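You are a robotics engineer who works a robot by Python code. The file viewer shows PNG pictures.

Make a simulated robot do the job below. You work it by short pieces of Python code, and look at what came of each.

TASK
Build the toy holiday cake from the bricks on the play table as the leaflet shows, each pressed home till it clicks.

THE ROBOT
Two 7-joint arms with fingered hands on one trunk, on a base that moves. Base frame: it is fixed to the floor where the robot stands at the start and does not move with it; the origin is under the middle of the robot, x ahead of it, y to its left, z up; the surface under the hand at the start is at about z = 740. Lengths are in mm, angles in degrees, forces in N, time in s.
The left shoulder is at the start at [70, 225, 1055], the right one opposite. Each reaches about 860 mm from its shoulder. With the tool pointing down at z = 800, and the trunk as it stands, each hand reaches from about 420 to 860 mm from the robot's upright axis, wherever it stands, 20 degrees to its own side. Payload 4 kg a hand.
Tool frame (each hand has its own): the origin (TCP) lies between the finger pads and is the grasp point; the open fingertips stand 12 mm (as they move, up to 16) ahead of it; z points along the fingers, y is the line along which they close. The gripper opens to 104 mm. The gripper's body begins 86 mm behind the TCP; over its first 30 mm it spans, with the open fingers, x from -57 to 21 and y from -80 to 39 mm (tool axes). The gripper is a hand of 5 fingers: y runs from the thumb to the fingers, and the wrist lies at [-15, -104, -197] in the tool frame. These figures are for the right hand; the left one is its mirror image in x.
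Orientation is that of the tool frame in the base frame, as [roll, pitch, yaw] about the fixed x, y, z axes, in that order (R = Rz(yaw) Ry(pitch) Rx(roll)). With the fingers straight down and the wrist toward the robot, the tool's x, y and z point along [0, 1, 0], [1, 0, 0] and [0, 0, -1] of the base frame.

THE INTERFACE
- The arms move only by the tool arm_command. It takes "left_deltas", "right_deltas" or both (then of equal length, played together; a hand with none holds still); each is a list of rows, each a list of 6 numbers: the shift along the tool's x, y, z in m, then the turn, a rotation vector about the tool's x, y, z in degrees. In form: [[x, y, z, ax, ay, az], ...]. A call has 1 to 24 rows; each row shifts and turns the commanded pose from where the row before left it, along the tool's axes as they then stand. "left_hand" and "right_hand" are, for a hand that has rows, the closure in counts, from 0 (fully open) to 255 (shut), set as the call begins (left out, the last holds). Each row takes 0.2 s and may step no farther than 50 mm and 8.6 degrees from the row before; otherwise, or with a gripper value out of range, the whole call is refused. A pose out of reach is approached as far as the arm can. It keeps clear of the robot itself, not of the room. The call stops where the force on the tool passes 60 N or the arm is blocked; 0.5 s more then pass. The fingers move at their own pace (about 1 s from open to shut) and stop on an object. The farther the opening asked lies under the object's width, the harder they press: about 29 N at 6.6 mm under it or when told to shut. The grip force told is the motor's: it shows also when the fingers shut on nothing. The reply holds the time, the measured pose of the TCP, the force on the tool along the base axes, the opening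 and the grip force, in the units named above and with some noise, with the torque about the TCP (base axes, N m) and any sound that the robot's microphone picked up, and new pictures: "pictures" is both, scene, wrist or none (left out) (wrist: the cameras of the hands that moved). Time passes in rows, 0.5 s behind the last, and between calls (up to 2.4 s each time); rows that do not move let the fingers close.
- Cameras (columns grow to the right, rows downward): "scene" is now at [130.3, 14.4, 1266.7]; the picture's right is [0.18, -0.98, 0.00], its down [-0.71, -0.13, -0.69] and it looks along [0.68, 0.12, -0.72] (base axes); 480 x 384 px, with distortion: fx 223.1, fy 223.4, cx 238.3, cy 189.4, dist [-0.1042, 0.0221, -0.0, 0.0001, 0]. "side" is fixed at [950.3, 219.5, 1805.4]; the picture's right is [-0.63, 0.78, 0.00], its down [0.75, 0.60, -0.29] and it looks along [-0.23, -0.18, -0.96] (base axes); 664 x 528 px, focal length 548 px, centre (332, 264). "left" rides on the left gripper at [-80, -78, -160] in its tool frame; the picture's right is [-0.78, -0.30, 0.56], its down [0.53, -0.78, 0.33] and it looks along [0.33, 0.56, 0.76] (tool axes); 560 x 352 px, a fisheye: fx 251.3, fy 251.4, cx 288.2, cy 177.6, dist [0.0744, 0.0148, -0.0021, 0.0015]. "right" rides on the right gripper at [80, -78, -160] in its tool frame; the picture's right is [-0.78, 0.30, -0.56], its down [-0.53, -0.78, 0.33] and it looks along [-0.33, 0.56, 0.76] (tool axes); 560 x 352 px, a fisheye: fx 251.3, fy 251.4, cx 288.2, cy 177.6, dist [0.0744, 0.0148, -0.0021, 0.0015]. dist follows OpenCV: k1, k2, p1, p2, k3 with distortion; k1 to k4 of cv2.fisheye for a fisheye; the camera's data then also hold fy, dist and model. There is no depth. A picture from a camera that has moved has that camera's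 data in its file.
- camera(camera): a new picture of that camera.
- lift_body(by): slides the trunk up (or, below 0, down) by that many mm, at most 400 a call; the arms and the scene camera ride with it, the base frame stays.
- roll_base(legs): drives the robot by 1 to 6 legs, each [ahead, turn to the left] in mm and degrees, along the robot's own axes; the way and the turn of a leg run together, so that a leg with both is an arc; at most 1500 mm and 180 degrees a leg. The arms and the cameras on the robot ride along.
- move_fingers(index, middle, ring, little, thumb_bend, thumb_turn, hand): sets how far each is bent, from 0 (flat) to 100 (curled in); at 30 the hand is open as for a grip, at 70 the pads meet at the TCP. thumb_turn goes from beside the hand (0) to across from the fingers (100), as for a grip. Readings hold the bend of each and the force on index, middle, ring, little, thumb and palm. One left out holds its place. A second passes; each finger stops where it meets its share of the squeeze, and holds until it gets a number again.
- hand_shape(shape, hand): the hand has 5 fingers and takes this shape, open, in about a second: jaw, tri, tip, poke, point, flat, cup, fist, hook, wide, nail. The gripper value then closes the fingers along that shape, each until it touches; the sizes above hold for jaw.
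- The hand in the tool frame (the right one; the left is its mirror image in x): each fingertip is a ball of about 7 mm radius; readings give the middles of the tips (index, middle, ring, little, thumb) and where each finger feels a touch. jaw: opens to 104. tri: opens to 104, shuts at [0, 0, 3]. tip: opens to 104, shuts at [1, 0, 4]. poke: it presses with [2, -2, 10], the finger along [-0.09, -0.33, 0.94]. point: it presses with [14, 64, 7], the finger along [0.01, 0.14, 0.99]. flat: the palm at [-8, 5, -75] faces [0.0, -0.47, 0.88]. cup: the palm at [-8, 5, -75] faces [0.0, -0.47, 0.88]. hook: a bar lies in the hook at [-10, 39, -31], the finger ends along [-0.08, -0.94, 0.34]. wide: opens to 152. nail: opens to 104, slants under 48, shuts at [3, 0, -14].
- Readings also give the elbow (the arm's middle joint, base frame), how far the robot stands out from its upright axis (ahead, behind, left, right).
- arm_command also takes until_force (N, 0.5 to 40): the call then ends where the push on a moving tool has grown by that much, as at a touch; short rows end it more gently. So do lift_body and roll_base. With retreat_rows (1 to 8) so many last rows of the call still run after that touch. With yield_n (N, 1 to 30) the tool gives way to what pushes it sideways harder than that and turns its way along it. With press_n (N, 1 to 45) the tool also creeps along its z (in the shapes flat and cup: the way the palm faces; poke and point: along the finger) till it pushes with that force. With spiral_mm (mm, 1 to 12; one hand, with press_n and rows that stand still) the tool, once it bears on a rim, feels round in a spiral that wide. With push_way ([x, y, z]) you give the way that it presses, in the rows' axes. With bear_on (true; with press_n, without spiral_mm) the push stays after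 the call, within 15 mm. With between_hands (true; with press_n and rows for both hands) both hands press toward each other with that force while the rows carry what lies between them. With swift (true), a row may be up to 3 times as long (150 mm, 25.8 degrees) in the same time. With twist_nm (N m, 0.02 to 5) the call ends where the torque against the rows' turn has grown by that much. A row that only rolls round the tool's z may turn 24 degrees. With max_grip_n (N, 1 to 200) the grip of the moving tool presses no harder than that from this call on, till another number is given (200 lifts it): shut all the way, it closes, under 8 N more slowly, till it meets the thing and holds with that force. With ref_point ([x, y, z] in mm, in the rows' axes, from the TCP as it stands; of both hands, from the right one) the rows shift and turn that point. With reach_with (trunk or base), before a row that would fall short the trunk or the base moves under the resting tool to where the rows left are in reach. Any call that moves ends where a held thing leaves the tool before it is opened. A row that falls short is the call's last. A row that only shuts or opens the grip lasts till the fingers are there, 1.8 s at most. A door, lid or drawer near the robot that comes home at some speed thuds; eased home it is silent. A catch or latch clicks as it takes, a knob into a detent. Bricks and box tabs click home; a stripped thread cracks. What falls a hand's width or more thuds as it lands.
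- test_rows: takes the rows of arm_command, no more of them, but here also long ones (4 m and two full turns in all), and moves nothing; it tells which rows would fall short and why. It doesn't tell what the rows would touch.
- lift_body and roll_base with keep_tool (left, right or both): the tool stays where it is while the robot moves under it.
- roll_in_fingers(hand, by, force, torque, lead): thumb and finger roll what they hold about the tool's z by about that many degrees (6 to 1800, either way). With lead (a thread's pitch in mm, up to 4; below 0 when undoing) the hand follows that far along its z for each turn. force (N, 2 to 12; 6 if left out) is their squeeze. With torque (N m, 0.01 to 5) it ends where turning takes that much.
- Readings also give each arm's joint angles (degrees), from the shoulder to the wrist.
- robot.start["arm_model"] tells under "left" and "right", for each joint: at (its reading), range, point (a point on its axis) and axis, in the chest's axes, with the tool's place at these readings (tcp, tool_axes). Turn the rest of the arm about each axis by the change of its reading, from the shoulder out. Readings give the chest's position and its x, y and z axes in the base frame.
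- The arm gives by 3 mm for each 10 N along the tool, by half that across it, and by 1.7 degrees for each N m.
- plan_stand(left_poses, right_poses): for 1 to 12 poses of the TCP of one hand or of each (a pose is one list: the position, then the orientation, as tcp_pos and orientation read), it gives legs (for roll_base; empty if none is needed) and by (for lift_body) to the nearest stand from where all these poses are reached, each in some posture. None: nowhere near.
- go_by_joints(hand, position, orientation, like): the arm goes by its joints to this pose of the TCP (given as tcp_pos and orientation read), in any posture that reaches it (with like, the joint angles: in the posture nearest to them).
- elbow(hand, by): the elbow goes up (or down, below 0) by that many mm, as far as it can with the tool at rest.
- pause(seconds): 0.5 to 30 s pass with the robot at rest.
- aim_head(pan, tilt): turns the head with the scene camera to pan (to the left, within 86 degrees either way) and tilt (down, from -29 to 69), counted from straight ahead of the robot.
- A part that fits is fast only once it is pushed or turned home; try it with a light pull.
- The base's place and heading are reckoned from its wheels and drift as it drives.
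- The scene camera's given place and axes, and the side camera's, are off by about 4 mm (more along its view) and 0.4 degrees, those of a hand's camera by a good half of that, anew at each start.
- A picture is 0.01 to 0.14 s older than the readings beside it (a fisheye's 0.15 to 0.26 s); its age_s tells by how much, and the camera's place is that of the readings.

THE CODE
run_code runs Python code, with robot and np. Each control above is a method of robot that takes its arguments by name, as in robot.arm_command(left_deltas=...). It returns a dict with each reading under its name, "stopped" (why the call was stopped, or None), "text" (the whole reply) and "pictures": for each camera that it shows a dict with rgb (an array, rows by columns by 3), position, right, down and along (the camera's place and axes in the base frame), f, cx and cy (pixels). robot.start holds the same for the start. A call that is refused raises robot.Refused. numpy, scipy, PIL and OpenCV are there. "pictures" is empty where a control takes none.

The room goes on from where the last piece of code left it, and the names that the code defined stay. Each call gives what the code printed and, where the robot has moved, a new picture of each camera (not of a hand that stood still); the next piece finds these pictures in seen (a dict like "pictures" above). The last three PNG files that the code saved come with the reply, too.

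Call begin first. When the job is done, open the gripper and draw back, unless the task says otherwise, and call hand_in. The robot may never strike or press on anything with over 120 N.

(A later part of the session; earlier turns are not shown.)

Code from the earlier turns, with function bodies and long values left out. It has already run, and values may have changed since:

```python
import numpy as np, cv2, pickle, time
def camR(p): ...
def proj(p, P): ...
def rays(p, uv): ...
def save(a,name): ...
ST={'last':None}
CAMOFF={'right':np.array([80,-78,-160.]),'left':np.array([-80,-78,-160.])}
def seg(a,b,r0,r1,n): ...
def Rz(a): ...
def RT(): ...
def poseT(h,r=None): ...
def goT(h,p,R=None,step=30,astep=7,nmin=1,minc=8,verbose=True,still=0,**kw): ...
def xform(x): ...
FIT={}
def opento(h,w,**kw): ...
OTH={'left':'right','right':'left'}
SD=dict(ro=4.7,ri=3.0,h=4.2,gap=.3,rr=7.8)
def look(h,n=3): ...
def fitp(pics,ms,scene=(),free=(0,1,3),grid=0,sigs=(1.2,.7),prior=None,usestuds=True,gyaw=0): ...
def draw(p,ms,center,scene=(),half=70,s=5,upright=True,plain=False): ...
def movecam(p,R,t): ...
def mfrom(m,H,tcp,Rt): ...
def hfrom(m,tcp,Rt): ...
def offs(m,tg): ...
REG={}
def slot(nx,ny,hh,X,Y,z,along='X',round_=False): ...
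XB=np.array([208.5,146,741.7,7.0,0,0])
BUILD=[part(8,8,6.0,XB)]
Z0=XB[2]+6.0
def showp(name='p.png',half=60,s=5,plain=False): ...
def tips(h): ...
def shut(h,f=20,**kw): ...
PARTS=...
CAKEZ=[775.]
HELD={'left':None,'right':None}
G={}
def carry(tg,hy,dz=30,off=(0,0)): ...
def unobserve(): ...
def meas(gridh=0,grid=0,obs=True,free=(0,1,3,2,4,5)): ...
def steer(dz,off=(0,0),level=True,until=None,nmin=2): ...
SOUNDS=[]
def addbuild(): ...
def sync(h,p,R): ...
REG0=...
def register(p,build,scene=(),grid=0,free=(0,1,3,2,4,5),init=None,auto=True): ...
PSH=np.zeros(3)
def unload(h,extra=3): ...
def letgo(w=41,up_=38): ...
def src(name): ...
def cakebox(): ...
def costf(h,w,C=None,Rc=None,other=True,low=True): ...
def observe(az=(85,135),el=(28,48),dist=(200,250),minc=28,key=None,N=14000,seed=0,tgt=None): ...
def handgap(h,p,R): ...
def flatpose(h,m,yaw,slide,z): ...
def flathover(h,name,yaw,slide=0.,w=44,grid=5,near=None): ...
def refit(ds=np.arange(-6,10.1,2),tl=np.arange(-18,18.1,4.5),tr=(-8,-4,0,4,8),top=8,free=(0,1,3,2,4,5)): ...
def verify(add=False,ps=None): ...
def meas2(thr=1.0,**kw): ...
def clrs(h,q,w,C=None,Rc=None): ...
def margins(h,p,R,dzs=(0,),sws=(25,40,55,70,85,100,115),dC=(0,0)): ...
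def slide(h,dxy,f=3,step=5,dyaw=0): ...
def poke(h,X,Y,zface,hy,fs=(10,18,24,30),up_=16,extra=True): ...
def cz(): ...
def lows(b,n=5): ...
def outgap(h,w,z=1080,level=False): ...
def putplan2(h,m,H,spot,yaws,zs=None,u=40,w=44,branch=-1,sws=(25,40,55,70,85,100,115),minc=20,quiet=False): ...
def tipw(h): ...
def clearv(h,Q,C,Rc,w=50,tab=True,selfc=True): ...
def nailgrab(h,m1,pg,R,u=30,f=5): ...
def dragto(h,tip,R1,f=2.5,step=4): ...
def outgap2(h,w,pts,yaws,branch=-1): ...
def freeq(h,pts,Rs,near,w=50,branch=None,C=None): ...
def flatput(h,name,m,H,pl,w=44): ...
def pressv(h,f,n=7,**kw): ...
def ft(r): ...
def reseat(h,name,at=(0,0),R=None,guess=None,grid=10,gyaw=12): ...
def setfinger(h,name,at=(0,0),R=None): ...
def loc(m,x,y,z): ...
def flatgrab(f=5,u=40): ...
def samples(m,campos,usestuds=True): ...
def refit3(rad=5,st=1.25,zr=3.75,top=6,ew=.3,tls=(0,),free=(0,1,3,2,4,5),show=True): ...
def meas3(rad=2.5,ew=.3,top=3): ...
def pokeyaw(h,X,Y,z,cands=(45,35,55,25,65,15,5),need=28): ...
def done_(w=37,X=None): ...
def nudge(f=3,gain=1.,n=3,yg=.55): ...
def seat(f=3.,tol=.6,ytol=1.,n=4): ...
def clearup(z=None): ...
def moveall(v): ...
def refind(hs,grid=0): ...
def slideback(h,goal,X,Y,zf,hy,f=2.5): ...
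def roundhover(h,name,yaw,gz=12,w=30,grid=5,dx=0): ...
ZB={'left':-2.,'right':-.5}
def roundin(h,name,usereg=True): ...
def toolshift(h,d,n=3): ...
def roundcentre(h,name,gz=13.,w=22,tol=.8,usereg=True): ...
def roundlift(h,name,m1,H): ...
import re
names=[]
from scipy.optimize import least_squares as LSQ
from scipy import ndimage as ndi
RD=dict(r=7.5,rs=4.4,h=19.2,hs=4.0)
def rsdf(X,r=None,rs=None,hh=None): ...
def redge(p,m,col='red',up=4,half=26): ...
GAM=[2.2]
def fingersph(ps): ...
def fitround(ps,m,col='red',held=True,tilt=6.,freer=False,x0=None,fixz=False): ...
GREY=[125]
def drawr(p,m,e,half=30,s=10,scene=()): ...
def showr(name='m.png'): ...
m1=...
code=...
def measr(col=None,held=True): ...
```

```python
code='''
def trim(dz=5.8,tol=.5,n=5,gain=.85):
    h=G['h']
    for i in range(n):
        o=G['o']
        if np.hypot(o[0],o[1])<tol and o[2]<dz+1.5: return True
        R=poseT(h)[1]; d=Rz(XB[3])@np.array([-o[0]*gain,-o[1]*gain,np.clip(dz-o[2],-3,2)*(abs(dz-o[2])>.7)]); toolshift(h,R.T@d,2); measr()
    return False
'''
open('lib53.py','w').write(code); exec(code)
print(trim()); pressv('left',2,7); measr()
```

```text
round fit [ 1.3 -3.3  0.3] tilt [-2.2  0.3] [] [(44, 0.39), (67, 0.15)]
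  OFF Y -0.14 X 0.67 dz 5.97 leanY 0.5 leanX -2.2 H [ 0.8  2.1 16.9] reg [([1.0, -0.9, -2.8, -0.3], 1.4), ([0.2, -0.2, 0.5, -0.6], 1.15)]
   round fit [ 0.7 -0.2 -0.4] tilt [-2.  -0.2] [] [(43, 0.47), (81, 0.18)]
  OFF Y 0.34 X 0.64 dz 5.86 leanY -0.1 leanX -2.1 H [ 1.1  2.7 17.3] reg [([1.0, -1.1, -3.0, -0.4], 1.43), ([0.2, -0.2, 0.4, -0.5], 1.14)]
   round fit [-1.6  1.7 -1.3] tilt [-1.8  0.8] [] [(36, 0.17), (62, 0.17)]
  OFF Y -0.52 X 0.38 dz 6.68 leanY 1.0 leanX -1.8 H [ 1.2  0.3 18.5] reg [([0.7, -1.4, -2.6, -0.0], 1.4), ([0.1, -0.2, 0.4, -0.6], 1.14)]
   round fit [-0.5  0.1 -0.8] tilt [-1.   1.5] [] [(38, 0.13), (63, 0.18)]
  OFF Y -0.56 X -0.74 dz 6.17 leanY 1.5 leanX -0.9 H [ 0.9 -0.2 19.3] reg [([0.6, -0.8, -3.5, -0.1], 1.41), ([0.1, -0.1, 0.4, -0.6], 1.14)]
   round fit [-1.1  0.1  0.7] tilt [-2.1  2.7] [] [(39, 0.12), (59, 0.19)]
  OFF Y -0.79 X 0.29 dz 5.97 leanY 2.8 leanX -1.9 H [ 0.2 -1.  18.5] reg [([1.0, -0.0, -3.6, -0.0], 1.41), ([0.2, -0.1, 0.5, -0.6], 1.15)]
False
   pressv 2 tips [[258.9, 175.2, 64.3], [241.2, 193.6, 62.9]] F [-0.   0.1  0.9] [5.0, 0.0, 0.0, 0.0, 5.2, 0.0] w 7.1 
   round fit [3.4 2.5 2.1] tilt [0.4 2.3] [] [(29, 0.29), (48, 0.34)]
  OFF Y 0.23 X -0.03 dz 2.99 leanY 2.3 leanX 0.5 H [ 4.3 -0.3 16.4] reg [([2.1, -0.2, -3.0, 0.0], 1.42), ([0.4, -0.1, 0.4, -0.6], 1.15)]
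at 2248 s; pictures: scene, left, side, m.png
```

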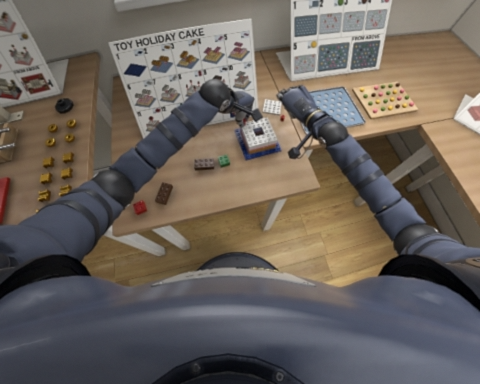

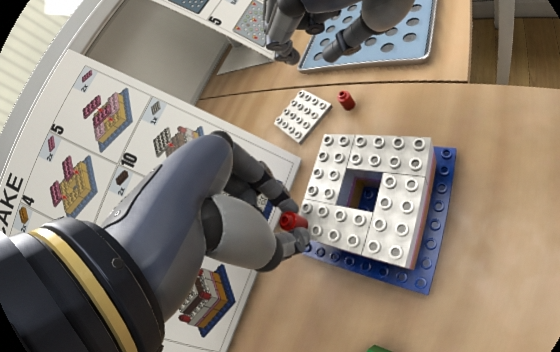

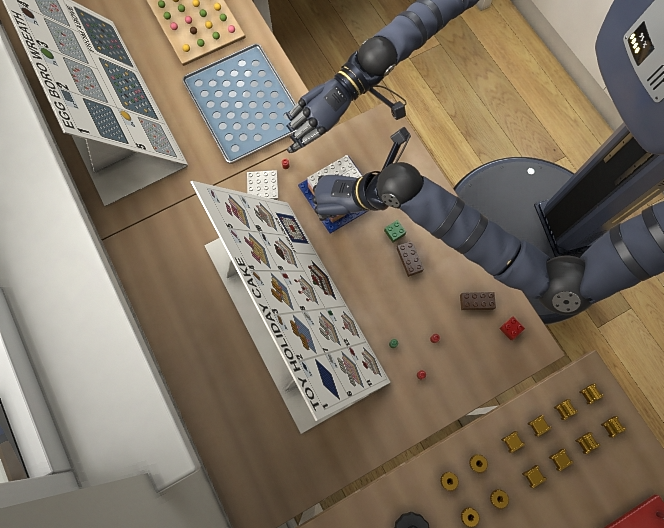

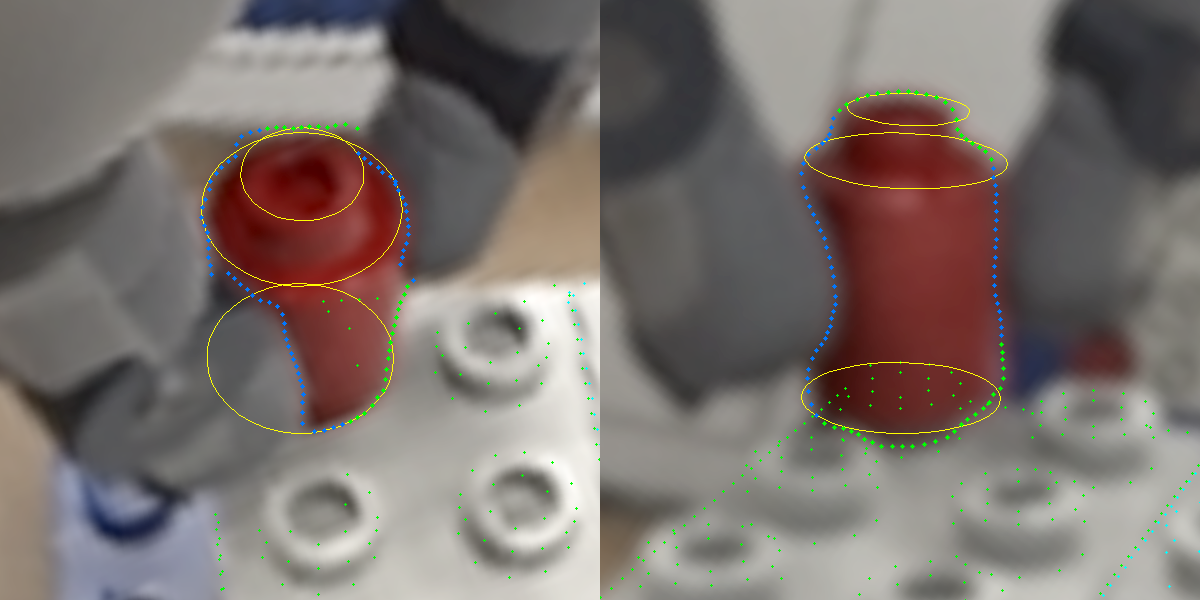

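```python
h='left'; print(tips(h), ST['last'][h+'_touch'], ST['last'][h+'_grip_force'])
n0=len(SOUNDS); pressv(h,4,6); print(tips(h)); measr(); print(SOUNDS[n0:])
```

```text
[[ -0.7  12.7   3.8]
 [ -0.3 -12.5   3.1]] [[0.1, 8.3, 3.9], None, None, None, [-0.2, -6.4, 2.6]] 3.2
   pressv 4 tips [[259.6, 175.5, 63.6], [242.1, 193.8, 62.6]] F [-0.2  0.1  3. ] [8.7, 0.1, 0.0, 0.0, 8.5, 0.0] w 9.2 
[[ -0.7  12.7   3.8]
 [ -0.3 -12.6   3.7]]
   round fit [-1.3 -2.8  0.4] tilt [-0.1  2.1] [] [(38, 0.35), (54, 0.23)]
  OFF Y 0.24 X -0.14 dz 2.45 leanY 2.1 leanX 0.1 H [ 1.5  0.8 16.1] reg [([0.8, -2.4, -2.4, -0.3], 1.42), ([0.3, -0.1, 0.4, -0.6], 1.15)]
[]
at 2250 s; pictures: scene, side, m.png
```

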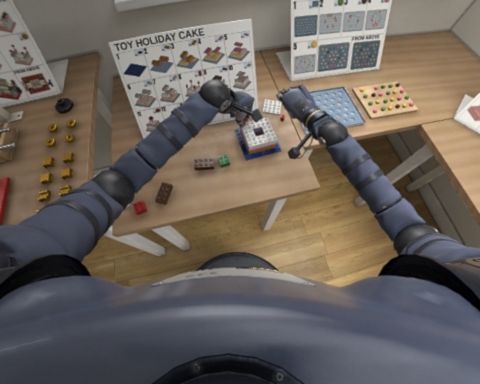

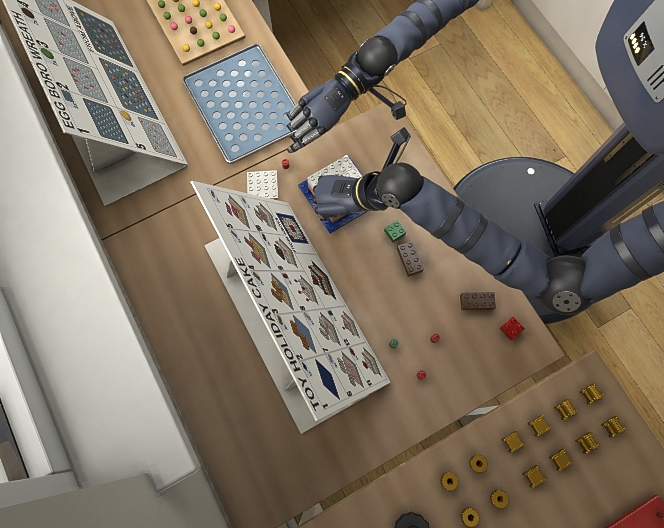

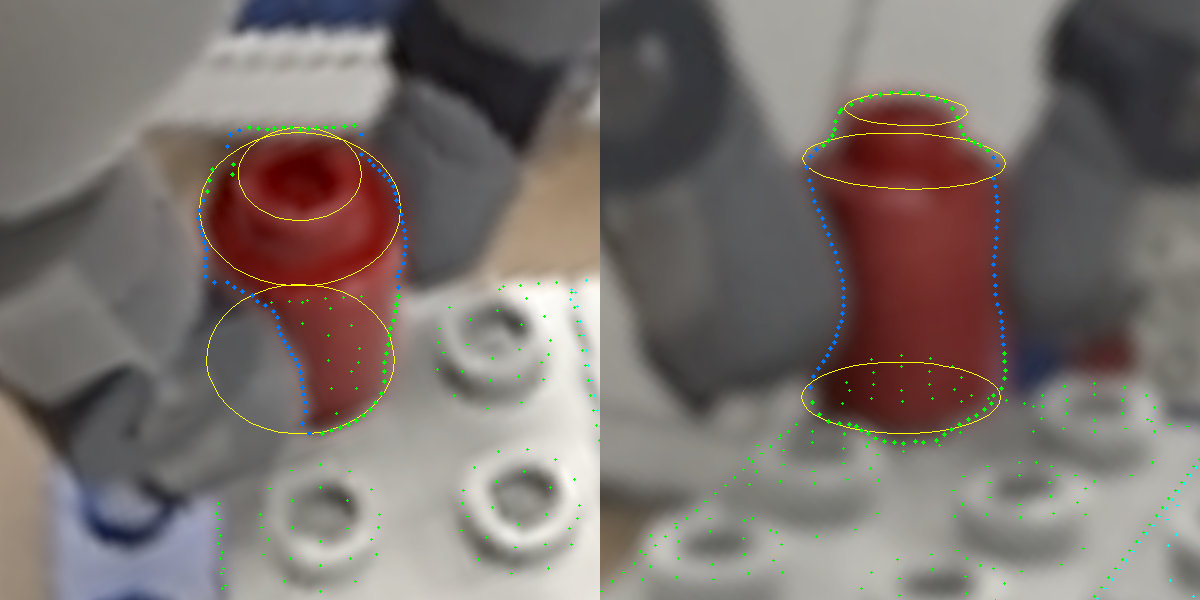

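```python
n0=len(SOUNDS)
for f in (6,8,10):
    pressv(h,f,6)
    if SOUNDS[n0:]: break
print(tips(h)); measr(); print(SOUNDS[n0:])
```

```text
>>> heard: click at 2251.4
   pressv 6 tips [[260.8, 174.3, 60.4], [243.3, 192.6, 59.3]] F [-0.3 -0.1  3.4] [8.8, 0.0, 0.1, 0.0, 8.9, 0.0] w 10.0 
[[ -0.7  12.7   3.8]
 [ -0.3 -12.6   3.7]]
   round fit [-2.3  2.4  1. ] tilt [0.5 5.8] [] [(28, 0.21), (45, 0.14)]
  OFF Y -0.38 X -0.14 dz 0.28 leanY 5.8 leanX 0.8 H [ 1.5 -2.5 15. ] reg [([0.3, -1.2, -2.3, -0.5], 1.41), ([0.4, -0.1, 0.4, -0.6], 1.15)]
[(2251.4, 'heard: click')]
at 2252 s; pictures: scene, side, m.png
```

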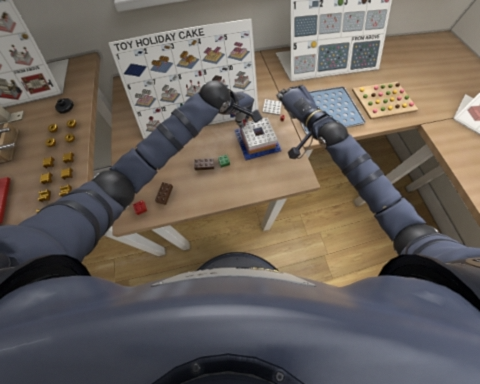

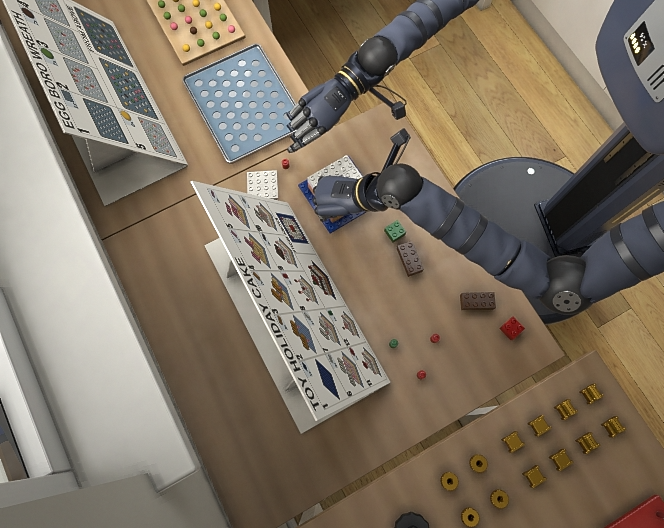

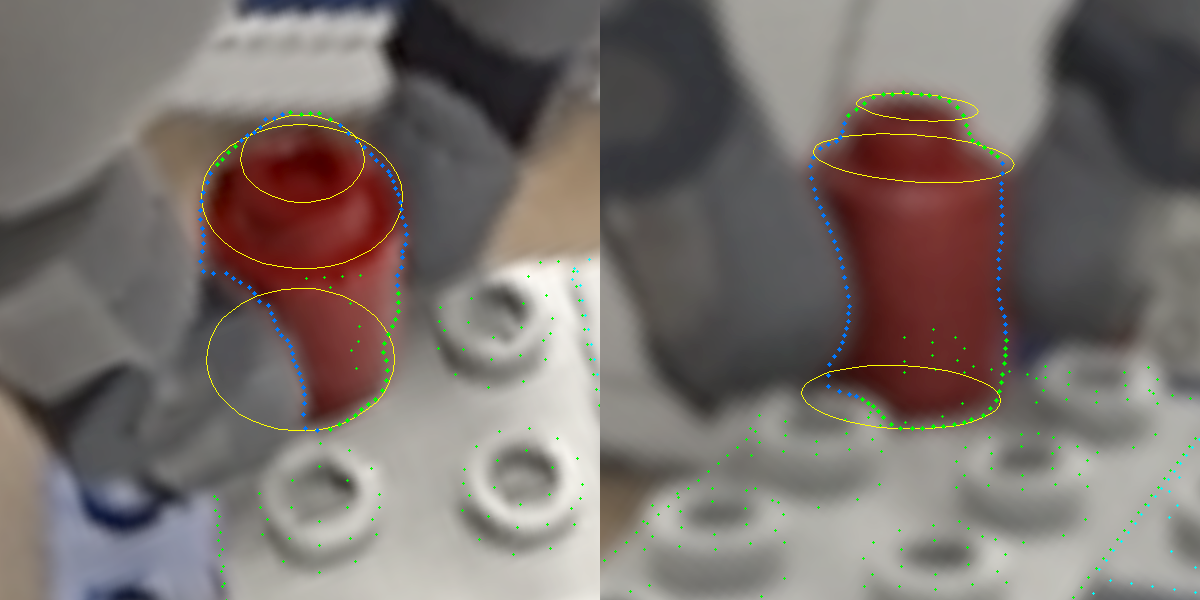

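```python
code='''
def rounddone(w=26):
    h=G['h']; PSH[:]=0; unload(h,0); r=opento(h,w); HELD[h]=None; print('   open F',np.round(RT().T@np.array(r[h+'_wrist_force']),1))
    goT(h,poseT(h)[0]+[0,0,34],step=6,minc=None,verbose=False); G['mm']=G['tg']; return measr(held=False)
'''
open('lib54.py','w').write(code); exec(code)
rounddone()
```

```text
open F [ 0.3  0.5 -1. ]
   round fit [ 0.3 -0.1  0.4] tilt [-3.5 -0.3] [] [(74, 0.3), (100, 0.3)]
  OFF Y 0.29 X 0.15 dz 0.41 leanY -3.5 leanX 0.3 H [ 1.1  1.3 47.7] reg [([1.0, -1.5, -2.6, -0.3], 1.38), ([0.4, 0.1, 0.4, -0.4], 1.14)]
at 2258 s; pictures: scene, left, side, m.png
```

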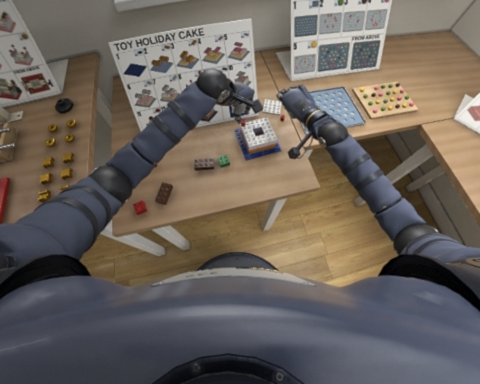

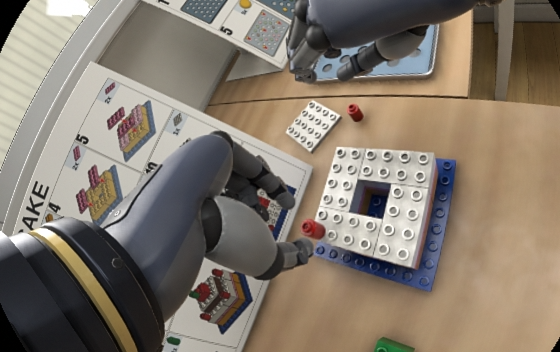

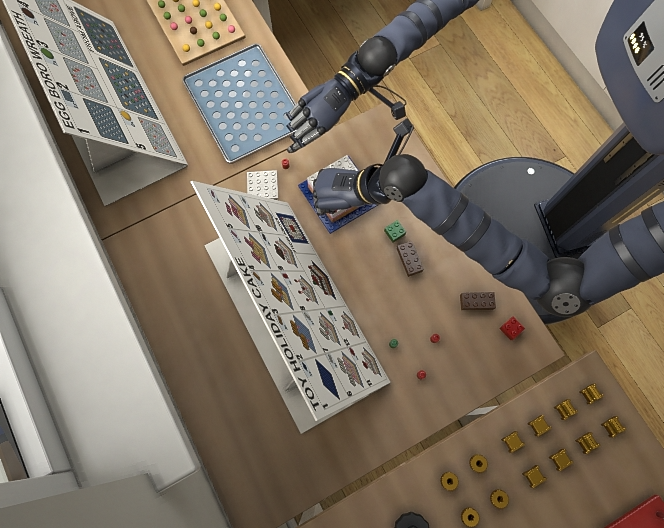

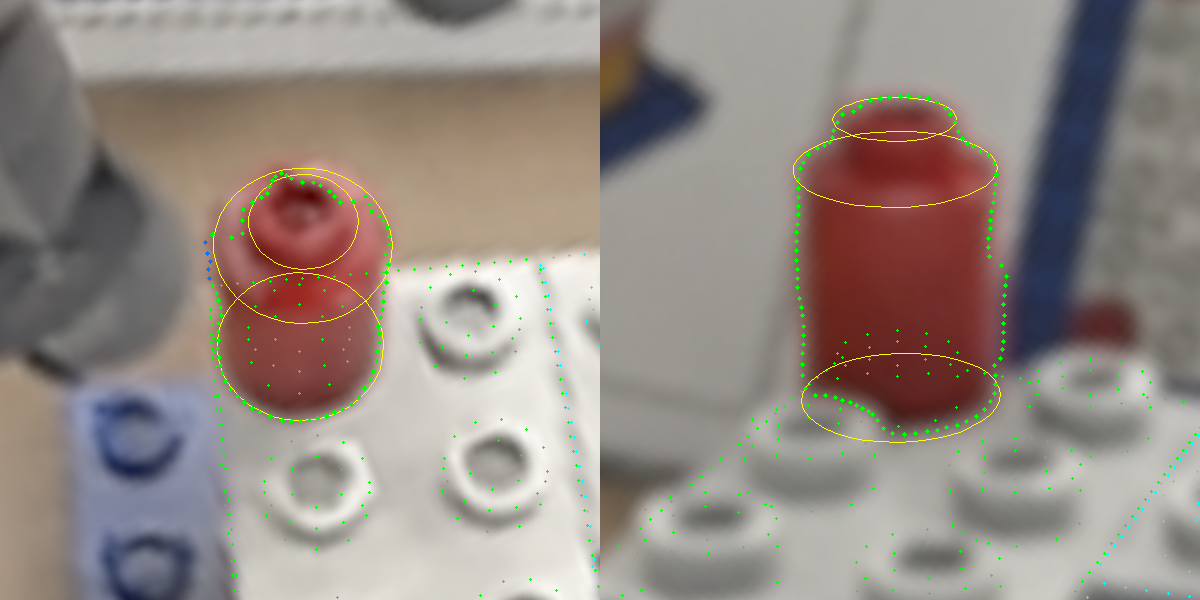

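```python
addbuild(); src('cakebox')
h='left'; p=poseT(h)[0]; goT(h,[p[0]-10,p[1]+20,CAKEZ[0]+55],verbose=False)
m1=roundhover('left','red2',-20,gz=11.5)
m1,H=roundcentre('left','red2',usereg=False)
```

```text
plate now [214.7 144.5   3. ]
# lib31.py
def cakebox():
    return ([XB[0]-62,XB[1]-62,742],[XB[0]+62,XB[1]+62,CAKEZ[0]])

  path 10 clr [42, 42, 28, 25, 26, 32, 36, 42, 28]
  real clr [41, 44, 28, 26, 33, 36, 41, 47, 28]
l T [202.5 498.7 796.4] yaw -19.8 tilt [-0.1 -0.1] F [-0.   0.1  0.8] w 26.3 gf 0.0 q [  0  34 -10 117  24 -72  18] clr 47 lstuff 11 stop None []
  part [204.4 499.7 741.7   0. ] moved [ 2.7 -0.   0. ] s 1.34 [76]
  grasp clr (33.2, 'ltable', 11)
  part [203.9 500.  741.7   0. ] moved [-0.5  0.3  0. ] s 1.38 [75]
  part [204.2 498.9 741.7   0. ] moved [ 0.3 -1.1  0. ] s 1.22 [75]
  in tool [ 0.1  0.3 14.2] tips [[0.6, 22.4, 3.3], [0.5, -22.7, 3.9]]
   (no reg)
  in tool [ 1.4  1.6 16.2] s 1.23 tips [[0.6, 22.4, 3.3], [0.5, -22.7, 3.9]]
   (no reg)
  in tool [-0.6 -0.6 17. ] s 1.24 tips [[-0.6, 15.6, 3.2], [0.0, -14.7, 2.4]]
at 2279 s; pictures: scene, left, side, p.png, h.png
```

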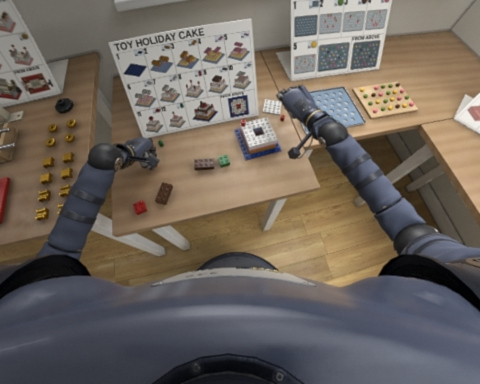

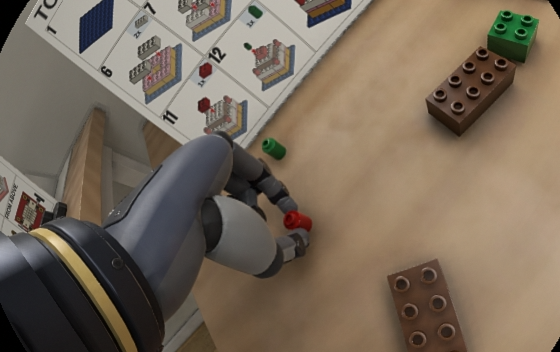

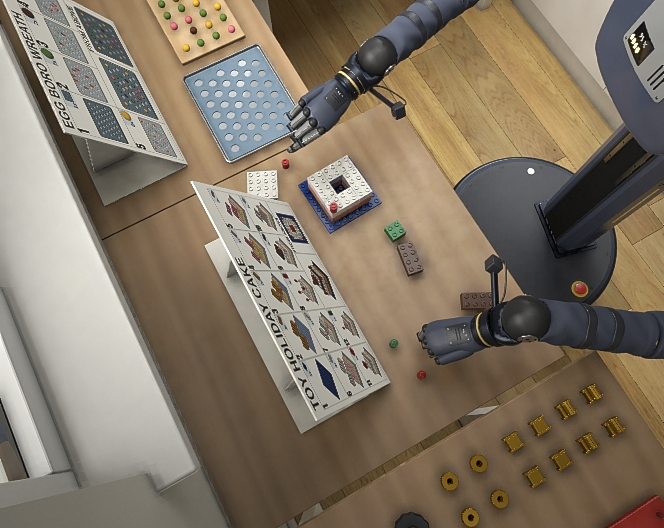

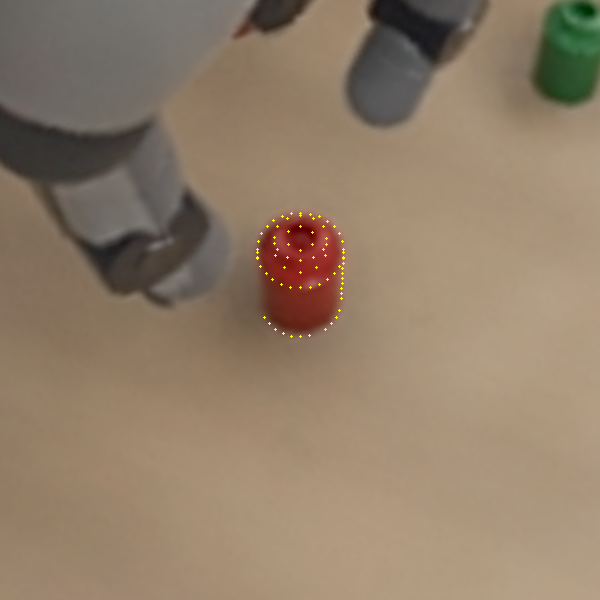

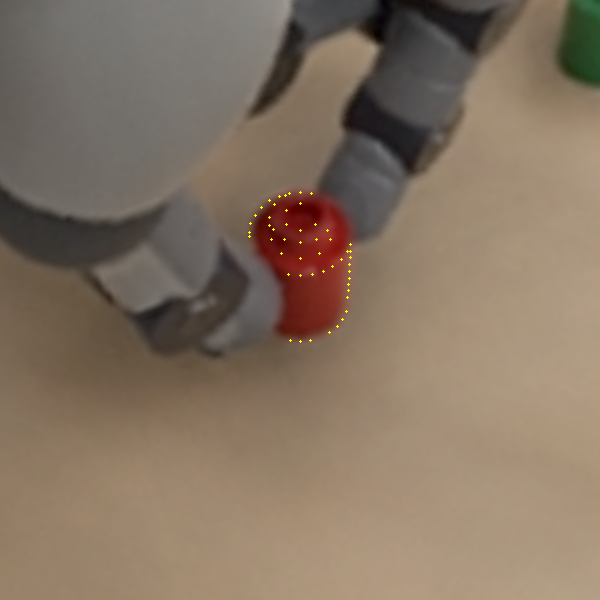

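```python
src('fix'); print(CAMOFF)
for i in range(5):
    p=look('left',1); print(np.round(p['Rt'].T@(p['position']-p['tcp']),1), np.round(p['Rt'].T@p['along'],4), np.round(p['tcp'],1))
for p in G['ps']+[ST['fp'][0]]: print(p['h'],np.round(p['Rt'].T@(p['position']-p['tcp']),1), np.round(p['Rt'].T@p['along'],4))
```

```text
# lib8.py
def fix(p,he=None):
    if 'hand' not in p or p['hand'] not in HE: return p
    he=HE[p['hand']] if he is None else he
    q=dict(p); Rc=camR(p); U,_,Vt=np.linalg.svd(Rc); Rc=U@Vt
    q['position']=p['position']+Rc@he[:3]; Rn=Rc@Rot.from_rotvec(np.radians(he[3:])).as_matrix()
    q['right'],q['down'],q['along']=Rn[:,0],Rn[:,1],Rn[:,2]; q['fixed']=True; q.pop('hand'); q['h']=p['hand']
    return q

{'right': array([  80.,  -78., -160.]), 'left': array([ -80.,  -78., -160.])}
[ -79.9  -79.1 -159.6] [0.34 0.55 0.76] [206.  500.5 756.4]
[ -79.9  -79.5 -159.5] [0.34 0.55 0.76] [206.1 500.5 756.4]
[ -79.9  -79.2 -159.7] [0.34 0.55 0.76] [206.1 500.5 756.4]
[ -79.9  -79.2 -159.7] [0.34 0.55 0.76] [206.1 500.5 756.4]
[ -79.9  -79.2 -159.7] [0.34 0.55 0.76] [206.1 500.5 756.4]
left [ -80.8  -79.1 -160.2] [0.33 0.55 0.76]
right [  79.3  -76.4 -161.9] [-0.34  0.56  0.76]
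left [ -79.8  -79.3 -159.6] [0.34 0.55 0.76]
at 2282 s; pictures: scene, left, side
```

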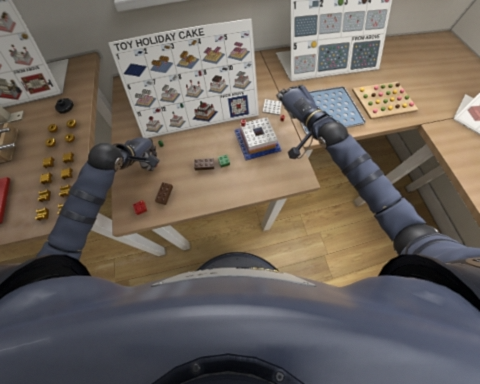

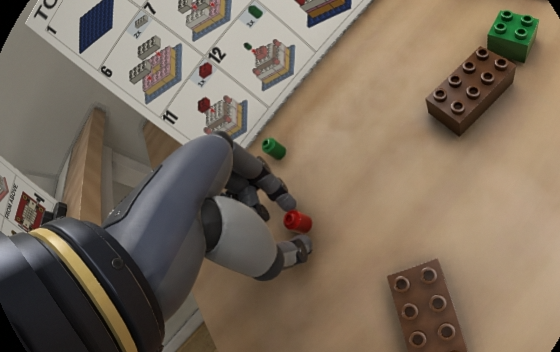

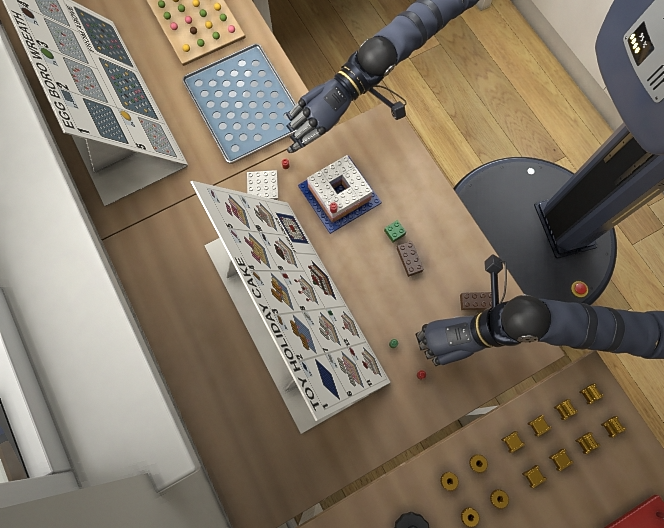

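```python
code='''
look0=globals().get('look0',look); EXT=globals().get('EXT',{'left':[],'right':[]})
def look(h,n=3):
    p=look0(h,n)
    if h in EXT:
        s=(p['Rt'].T@(p['position']-p['tcp']),p['Rt'].T@camR(p),p['tcp'].copy())
        if not EXT[h] or np.linalg.norm(EXT[h][-1][2]-s[2])>.6: EXT[h].append(s)
    return p
def camtool(p):
    E=EXT[p['h']]
    if len(E)<5: return p['tcp'],p['Rt']
    c=np.mean([e[0] for e in E],0); U,_,Vt=np.linalg.svd(np.mean([e[1] for e in E],0)); Rt=camR(p)@(U@Vt).T
    return p['position']-Rt@c,Rt
def roundin(h,name,usereg=True):
    p=look(h,2); pr=None
    if usereg:
        try:
            pr=REG0(p,BUILD,[PARTS[name]],0,(0,1,3,2,4,5),REG.get(h))
            if pr['regs']<.85 or sum(np.atleast_1d(pr['regn']))<600: pr=None
        except Exception as e: pr=None
    if pr is None: pr=movecam(p,np.eye(3),np.array([0,0,ZB[h]]))
    m1=fitp([pr],PARTS[name],(),free=(0,1),grid=5); ST['fp']=(pr,m1); H=hfrom(m1,*camtool(pr))
    print('  in tool',np.round(H[1],1),'px',np.round(proj(pr,m1['x'][:3]+[0,0,13])[0],1),'s',FIT['s'],'tips',tips(h).tolist()); return m1,H
def roundpinch(h,name,usereg=False):
    shut(h,4,n=6); roundin(h,name,usereg); shut(h,8,n=4); m1,H=roundin(h,name,usereg); showp('h.png')
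    t=tips(h)
    if not 23<t[0,1]-t[1,1]<29 or abs(H[1][0])>3.5: raise RuntimeError('bad pinch')
    roundlift(h,name,m1,H)
'''
open('lib55.py','w').write(code); exec(code)
roundpinch('left','red2')
tg=slot(1,1,19.2,6.5,6.5,Z0+44.8,'X',True)
G['h']='left'; unobserve()
carry(tg,-45,dz=28)
```

```text
l T [206.  500.5 756.6] yaw -20.3 tilt [-0.1 -0.2] F [ 0.1 -0.1  0.1] w 11.8 gf 3.8 q [ -1  32 -11 111  22 -65  16] clr 33 ltable 11 stop None []
  tips [[-1.9, 13.3, 4.0], [-0.2, -14.4, 2.3]] [3.8, 0.0, 0.0, 0.0, 3.9, 0.0]
  in tool [-0.4 -0.9 16.9] px [295.4 221.9] s 1.18 tips [[-1.9, 13.3, 4.0], [-0.2, -14.4, 2.3]]
l T [206.1 500.4 756.5] yaw -20.3 tilt [-0.2 -0.2] F [-0.1 -0.   0.4] w 10.8 gf 8.7 q [ -1  32 -11 111  22 -65  16] clr 33 ltable 11 stop None []
  tips [[-0.5, 11.7, 3.3], [-1.1, -13.3, 2.6]] [7.9, 0.0, 0.0, 0.1, 7.9, 0.0]
  in tool [-1.6 -1.  16.8] px [296.5 221.3] s 1.34 tips [[-0.5, 11.7, 3.3], [-1.1, -13.3, 2.6]]
  lifted [[-0.5, 11.7, 3.3], [-1.1, -13.3, 2.6]] [7.9, 0.0, 0.0, 0.0, 7.9, 0.0]
  path 7 clr [37, 83, 124, 158, 197, 239]
  real clr [82, 240, 268]
r T [ 118.8 -128.4 1050.4] yaw 14.9 tilt [ 0.2 -0.2] F [ 0.6 -0.5 -0.6] w 20.5 gf 0.0 q [ 54  66 -34 100  82 -77  -4] clr 357 table 58 stop None []
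  path 11 clr [41, 31, 26, 26, 40, 40, 42, 44, 48, 36]
  real clr [41, 32, 24, 42, 42, 42, 46, 49, 59, 36]
l T [258.4 107.3 870.1] yaw -44.9 tilt [-0.2 -0.2] F [-0.2  0.2 -0.7] w 10.8 gf 7.5 q [ 59   2 -64  69  36 -65  28] clr 89 leaf 34 stop None []
l T [258.9 108.3 839.7] yaw -45.0 tilt [0.2 0.3] F [-1.1 -0.4 -0.4] w 10.8 gf 7.9 q [ 57   1 -65  65  34 -62  28] clr 72 leaf 34 stop None []
at 2302 s; pictures: scene, right, left, side, h.png
```

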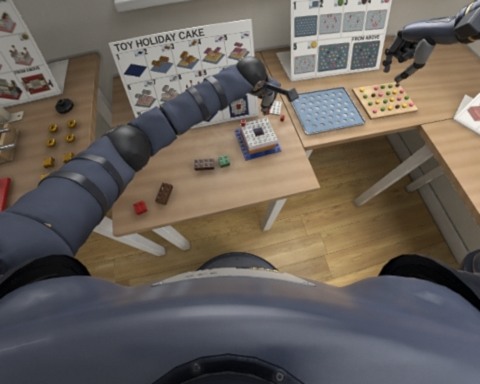

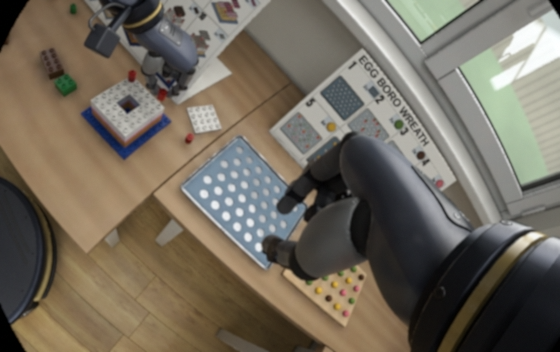

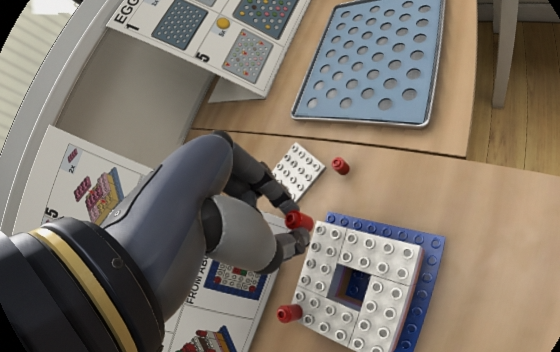

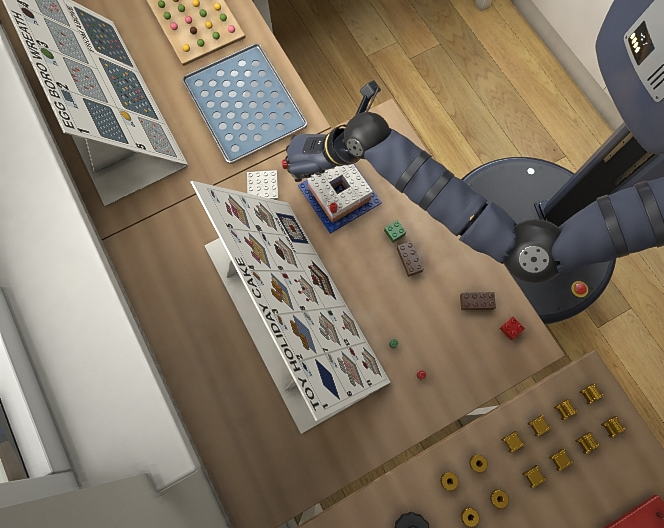

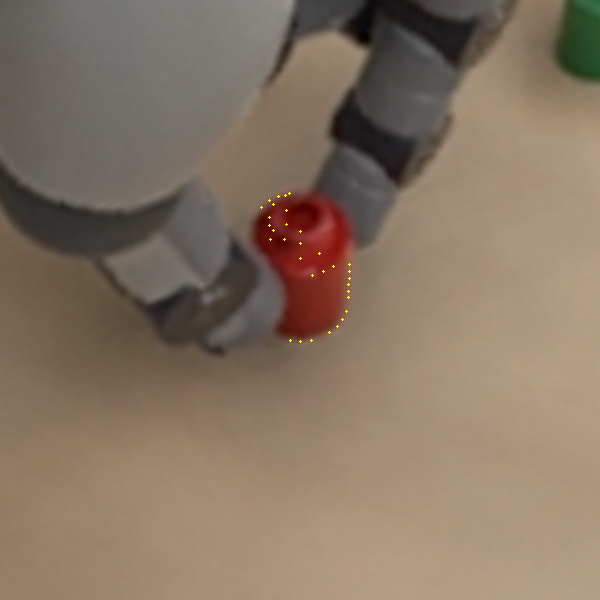

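```python
observe(az=(200,250),el=(15,32),N=40000,tgt=tg['x'][:3]+[-10,10,5])
meas(grid=2.5); measr(); steer(12); measr(); steer(6.3,level=False,until=3); measr()
```

```text
obs c 52 [ 29.  42. -46.  76.   5.  15.  27.] [275. -25. 841.] az/el [215.  17.] 209 los 1.00
  path 8 clr [179, 149, 118, 96, 86, 86, 38]
   step 6 [] F 0.8 [-0.  0.  0.  0.  9. -0. -9.] dz chest -1
  real clr [96, 95, 37]
r T [275.2 -25.2 839.8] yaw 38.9 tilt [-49.3 -18.1] F [-0.5 -1.3  0.6] w 20.5 gf 0.1 q [ 29  42 -46  76   5  15  26] clr 112 table 16 stop None []
  reg [([-0.7, -0.5, -1.4, 0.9, 0.0, 0.1], np.float64(1.27), 2360), ([-0.4, 1.0, 0.7, 0.1, 0.0, 0.1], np.float64(1.0), 1682)] held [-1.2 -1.4 -0.8  0.  -1.3  2.5] 1.16 [35, 64]
  OFF Y -1.51 X 0.54 dz 31.28 yaw 0.00 tilt -1.7 1.9
   round fit [0.7 0.6 0.2] tilt [1.5 1.3] [] [(57, 0.09), (60, 0.16)]
  OFF Y -0.82 X 0.12 dz 31.57 leanY 0.4 leanX 1.9 H [-3.3 -1.  17.4] reg [([-0.6, -0.4, -1.5, 0.8], 1.28), ([-0.5, 1.1, 0.7, 0.1], 1.01)]
   round fit [-1.9  0.9  2.1] tilt [-0.5  2.5] [] [(52, 0.11), (54, 0.2)]
  OFF Y -0.26 X -0.22 dz 10.65 leanY 2.5 leanX 0.8 H [-4.1 -2.9 15.2] reg [([-0.9, 0.0, -0.9, 0.7], 1.28), ([-0.5, 1.1, 0.7, 0.1], 0.99)]
   round fit [ 1.4  0.5 -0.1] tilt [0.2 1.2] [] [(50, 0.09), (63, 0.23)]
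  OFF Y -1.08 X 0.67 dz 5.68 leanY 1.0 leanX 0.7 H [-2.7 -2.3 15.3] reg [([-0.6, -0.6, -1.1, 0.9], 1.3), ([-0.5, 1.1, 0.8, 0.1], 0.99)]
at 2313 s; pictures: scene, right, left, side, m.png
```

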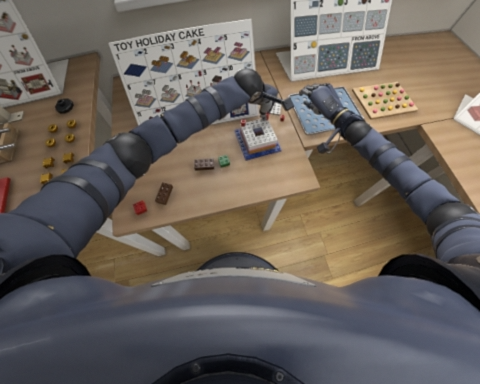

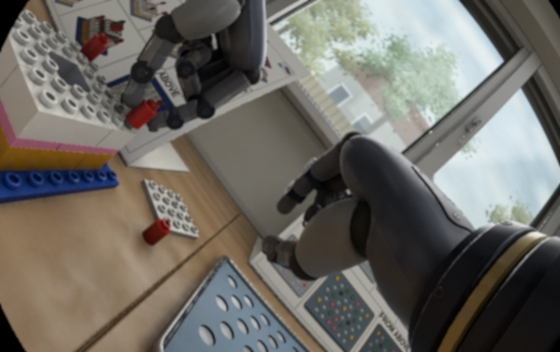

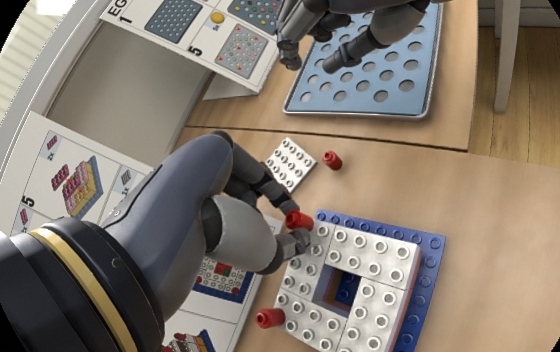

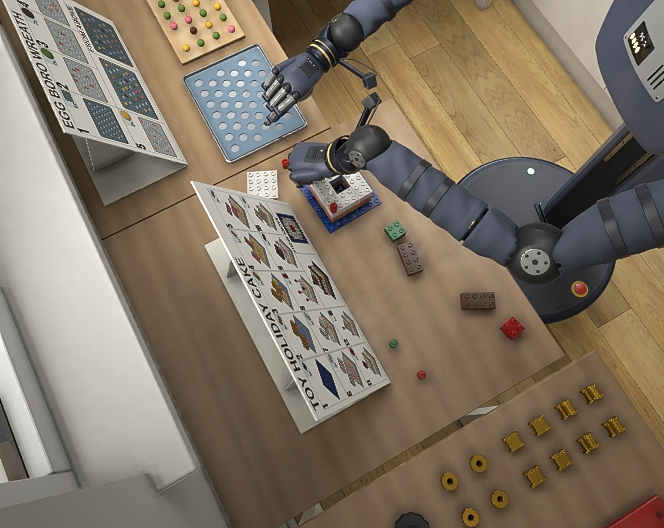

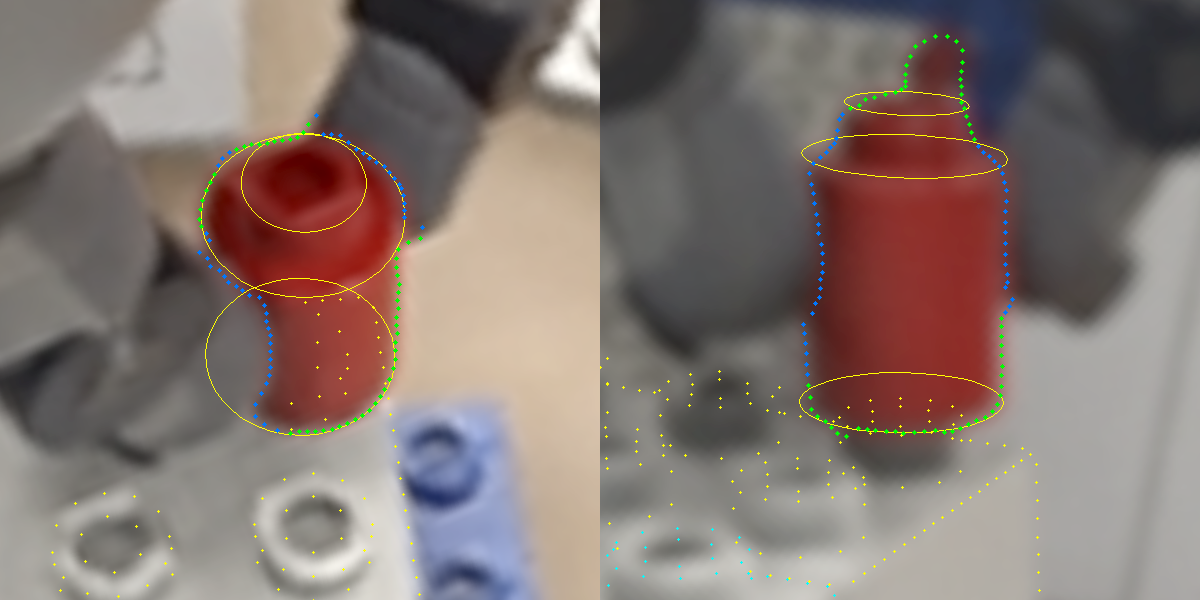

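```python
code='''
def roundpress(fs=(4,6,7)):
    h=G['h']; n0=len(SOUNDS); pressv(h,2,7); o=measr()
    if np.hypot(o[0],o[1])>.9 or o[2]>4.2: print('NOT IN'); return False
    for f in fs:
        pressv(h,f,6)
        if any('click' in s[1] for s in SOUNDS[n0:]): print('CLICK'); return True
    measr(); return False
'''
open('lib56.py','w').write(code); exec(code)
print(trim(tol=.55,n=3)); ck=roundpress()
if ck: rounddone()
```

```text
round fit [ 0.1  0.6 -1.6] tilt [-0.3  1.3] [] [(53, 0.1), (62, 0.23)]
  OFF Y -0.00 X 1.16 dz 6.26 leanY 1.3 leanX 0.4 H [-2.2 -2.7 16.9] reg [([-0.9, 0.1, -2.2, 0.7], 1.29), ([-0.6, 1.2, 0.8, 0.1], 1.0)]
   round fit [-0.2 -0.2 -0.5] tilt [0.2 0.1] [] [(52, 0.1), (60, 0.37)]
  OFF Y 1.01 X -0.19 dz 7.09 leanY -0.1 leanX 0.2 H [-2.5 -2.7 17.4] reg [([-0.0, 0.3, -2.5, 0.7], 1.29), ([-0.5, 1.2, 0.8, 0.1], 0.98)]
   round fit [1.2 0.5 0.2] tilt [-0.1  1.4] [] [(50, 0.09), (68, 0.24)]
  OFF Y -0.37 X -0.54 dz 5.27 leanY 1.3 leanX 0.6 H [-1.3 -2.2 17.1] reg [([-0.1, 0.4, -1.6, 0.4], 1.27), ([-0.5, 1.2, 0.8, 0.1], 0.98)]
False
   pressv 2 tips [[267.8, 99.3, 65.7], [250.1, 116.9, 65.5]] F [-0.2  0.2  1.1] [7.3, 0.0, 0.1, 0.1, 7.9, 0.0] w 10.9 
   round fit [ 0.9 -1.5  0.7] tilt [0.2 1.2] [] [(52, 0.08), (62, 0.23)]
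  OFF Y 0.08 X -0.41 dz 3.16 leanY 0.9 leanX 0.8 H [-1.7 -0.5 16.5] reg [([1.0, -0.5, -1.4, 0.5], 1.28), ([-0.6, 1.2, 0.7, 0.1], 1.0)]
   pressv 4 tips [[267.7, 99.3, 64.0], [250.0, 116.9, 63.8]] F [0.2 0.7 3.2] [7.5, 0.1, 0.1, 0.0, 8.0, 0.0] w 10.7 
   >>> heard: click at 2323.3
   pressv 6 tips [[268.0, 98.8, 62.4], [250.2, 116.4, 62.2]] F [0.2 0.7 4.2] [7.9, 0.0, 0.0, 0.0, 9.7, 0.1] w 10.7 
CLICK
   open F [0.6 0.1 0.3]
   (wide search left: 0.37 -> 1.29)
   (wide search right: 0.48 -> 1.01)
   round fit [-0.7 -0.6  1. ] tilt [-1.9  0.3] [] [(75, 0.35), (108, 0.32)]
  OFF Y -0.76 X 0.51 dz 0.99 leanY -1.9 leanX -0.3 H [ -3.5 -10.4  46.8] reg [([-5.8, 5.9, -1.6, 1.0], 1.29), ([-5.7, 6.6, 0.8, 0.2], 1.01)]
at 2329 s; pictures: scene, left, side, m.png
```

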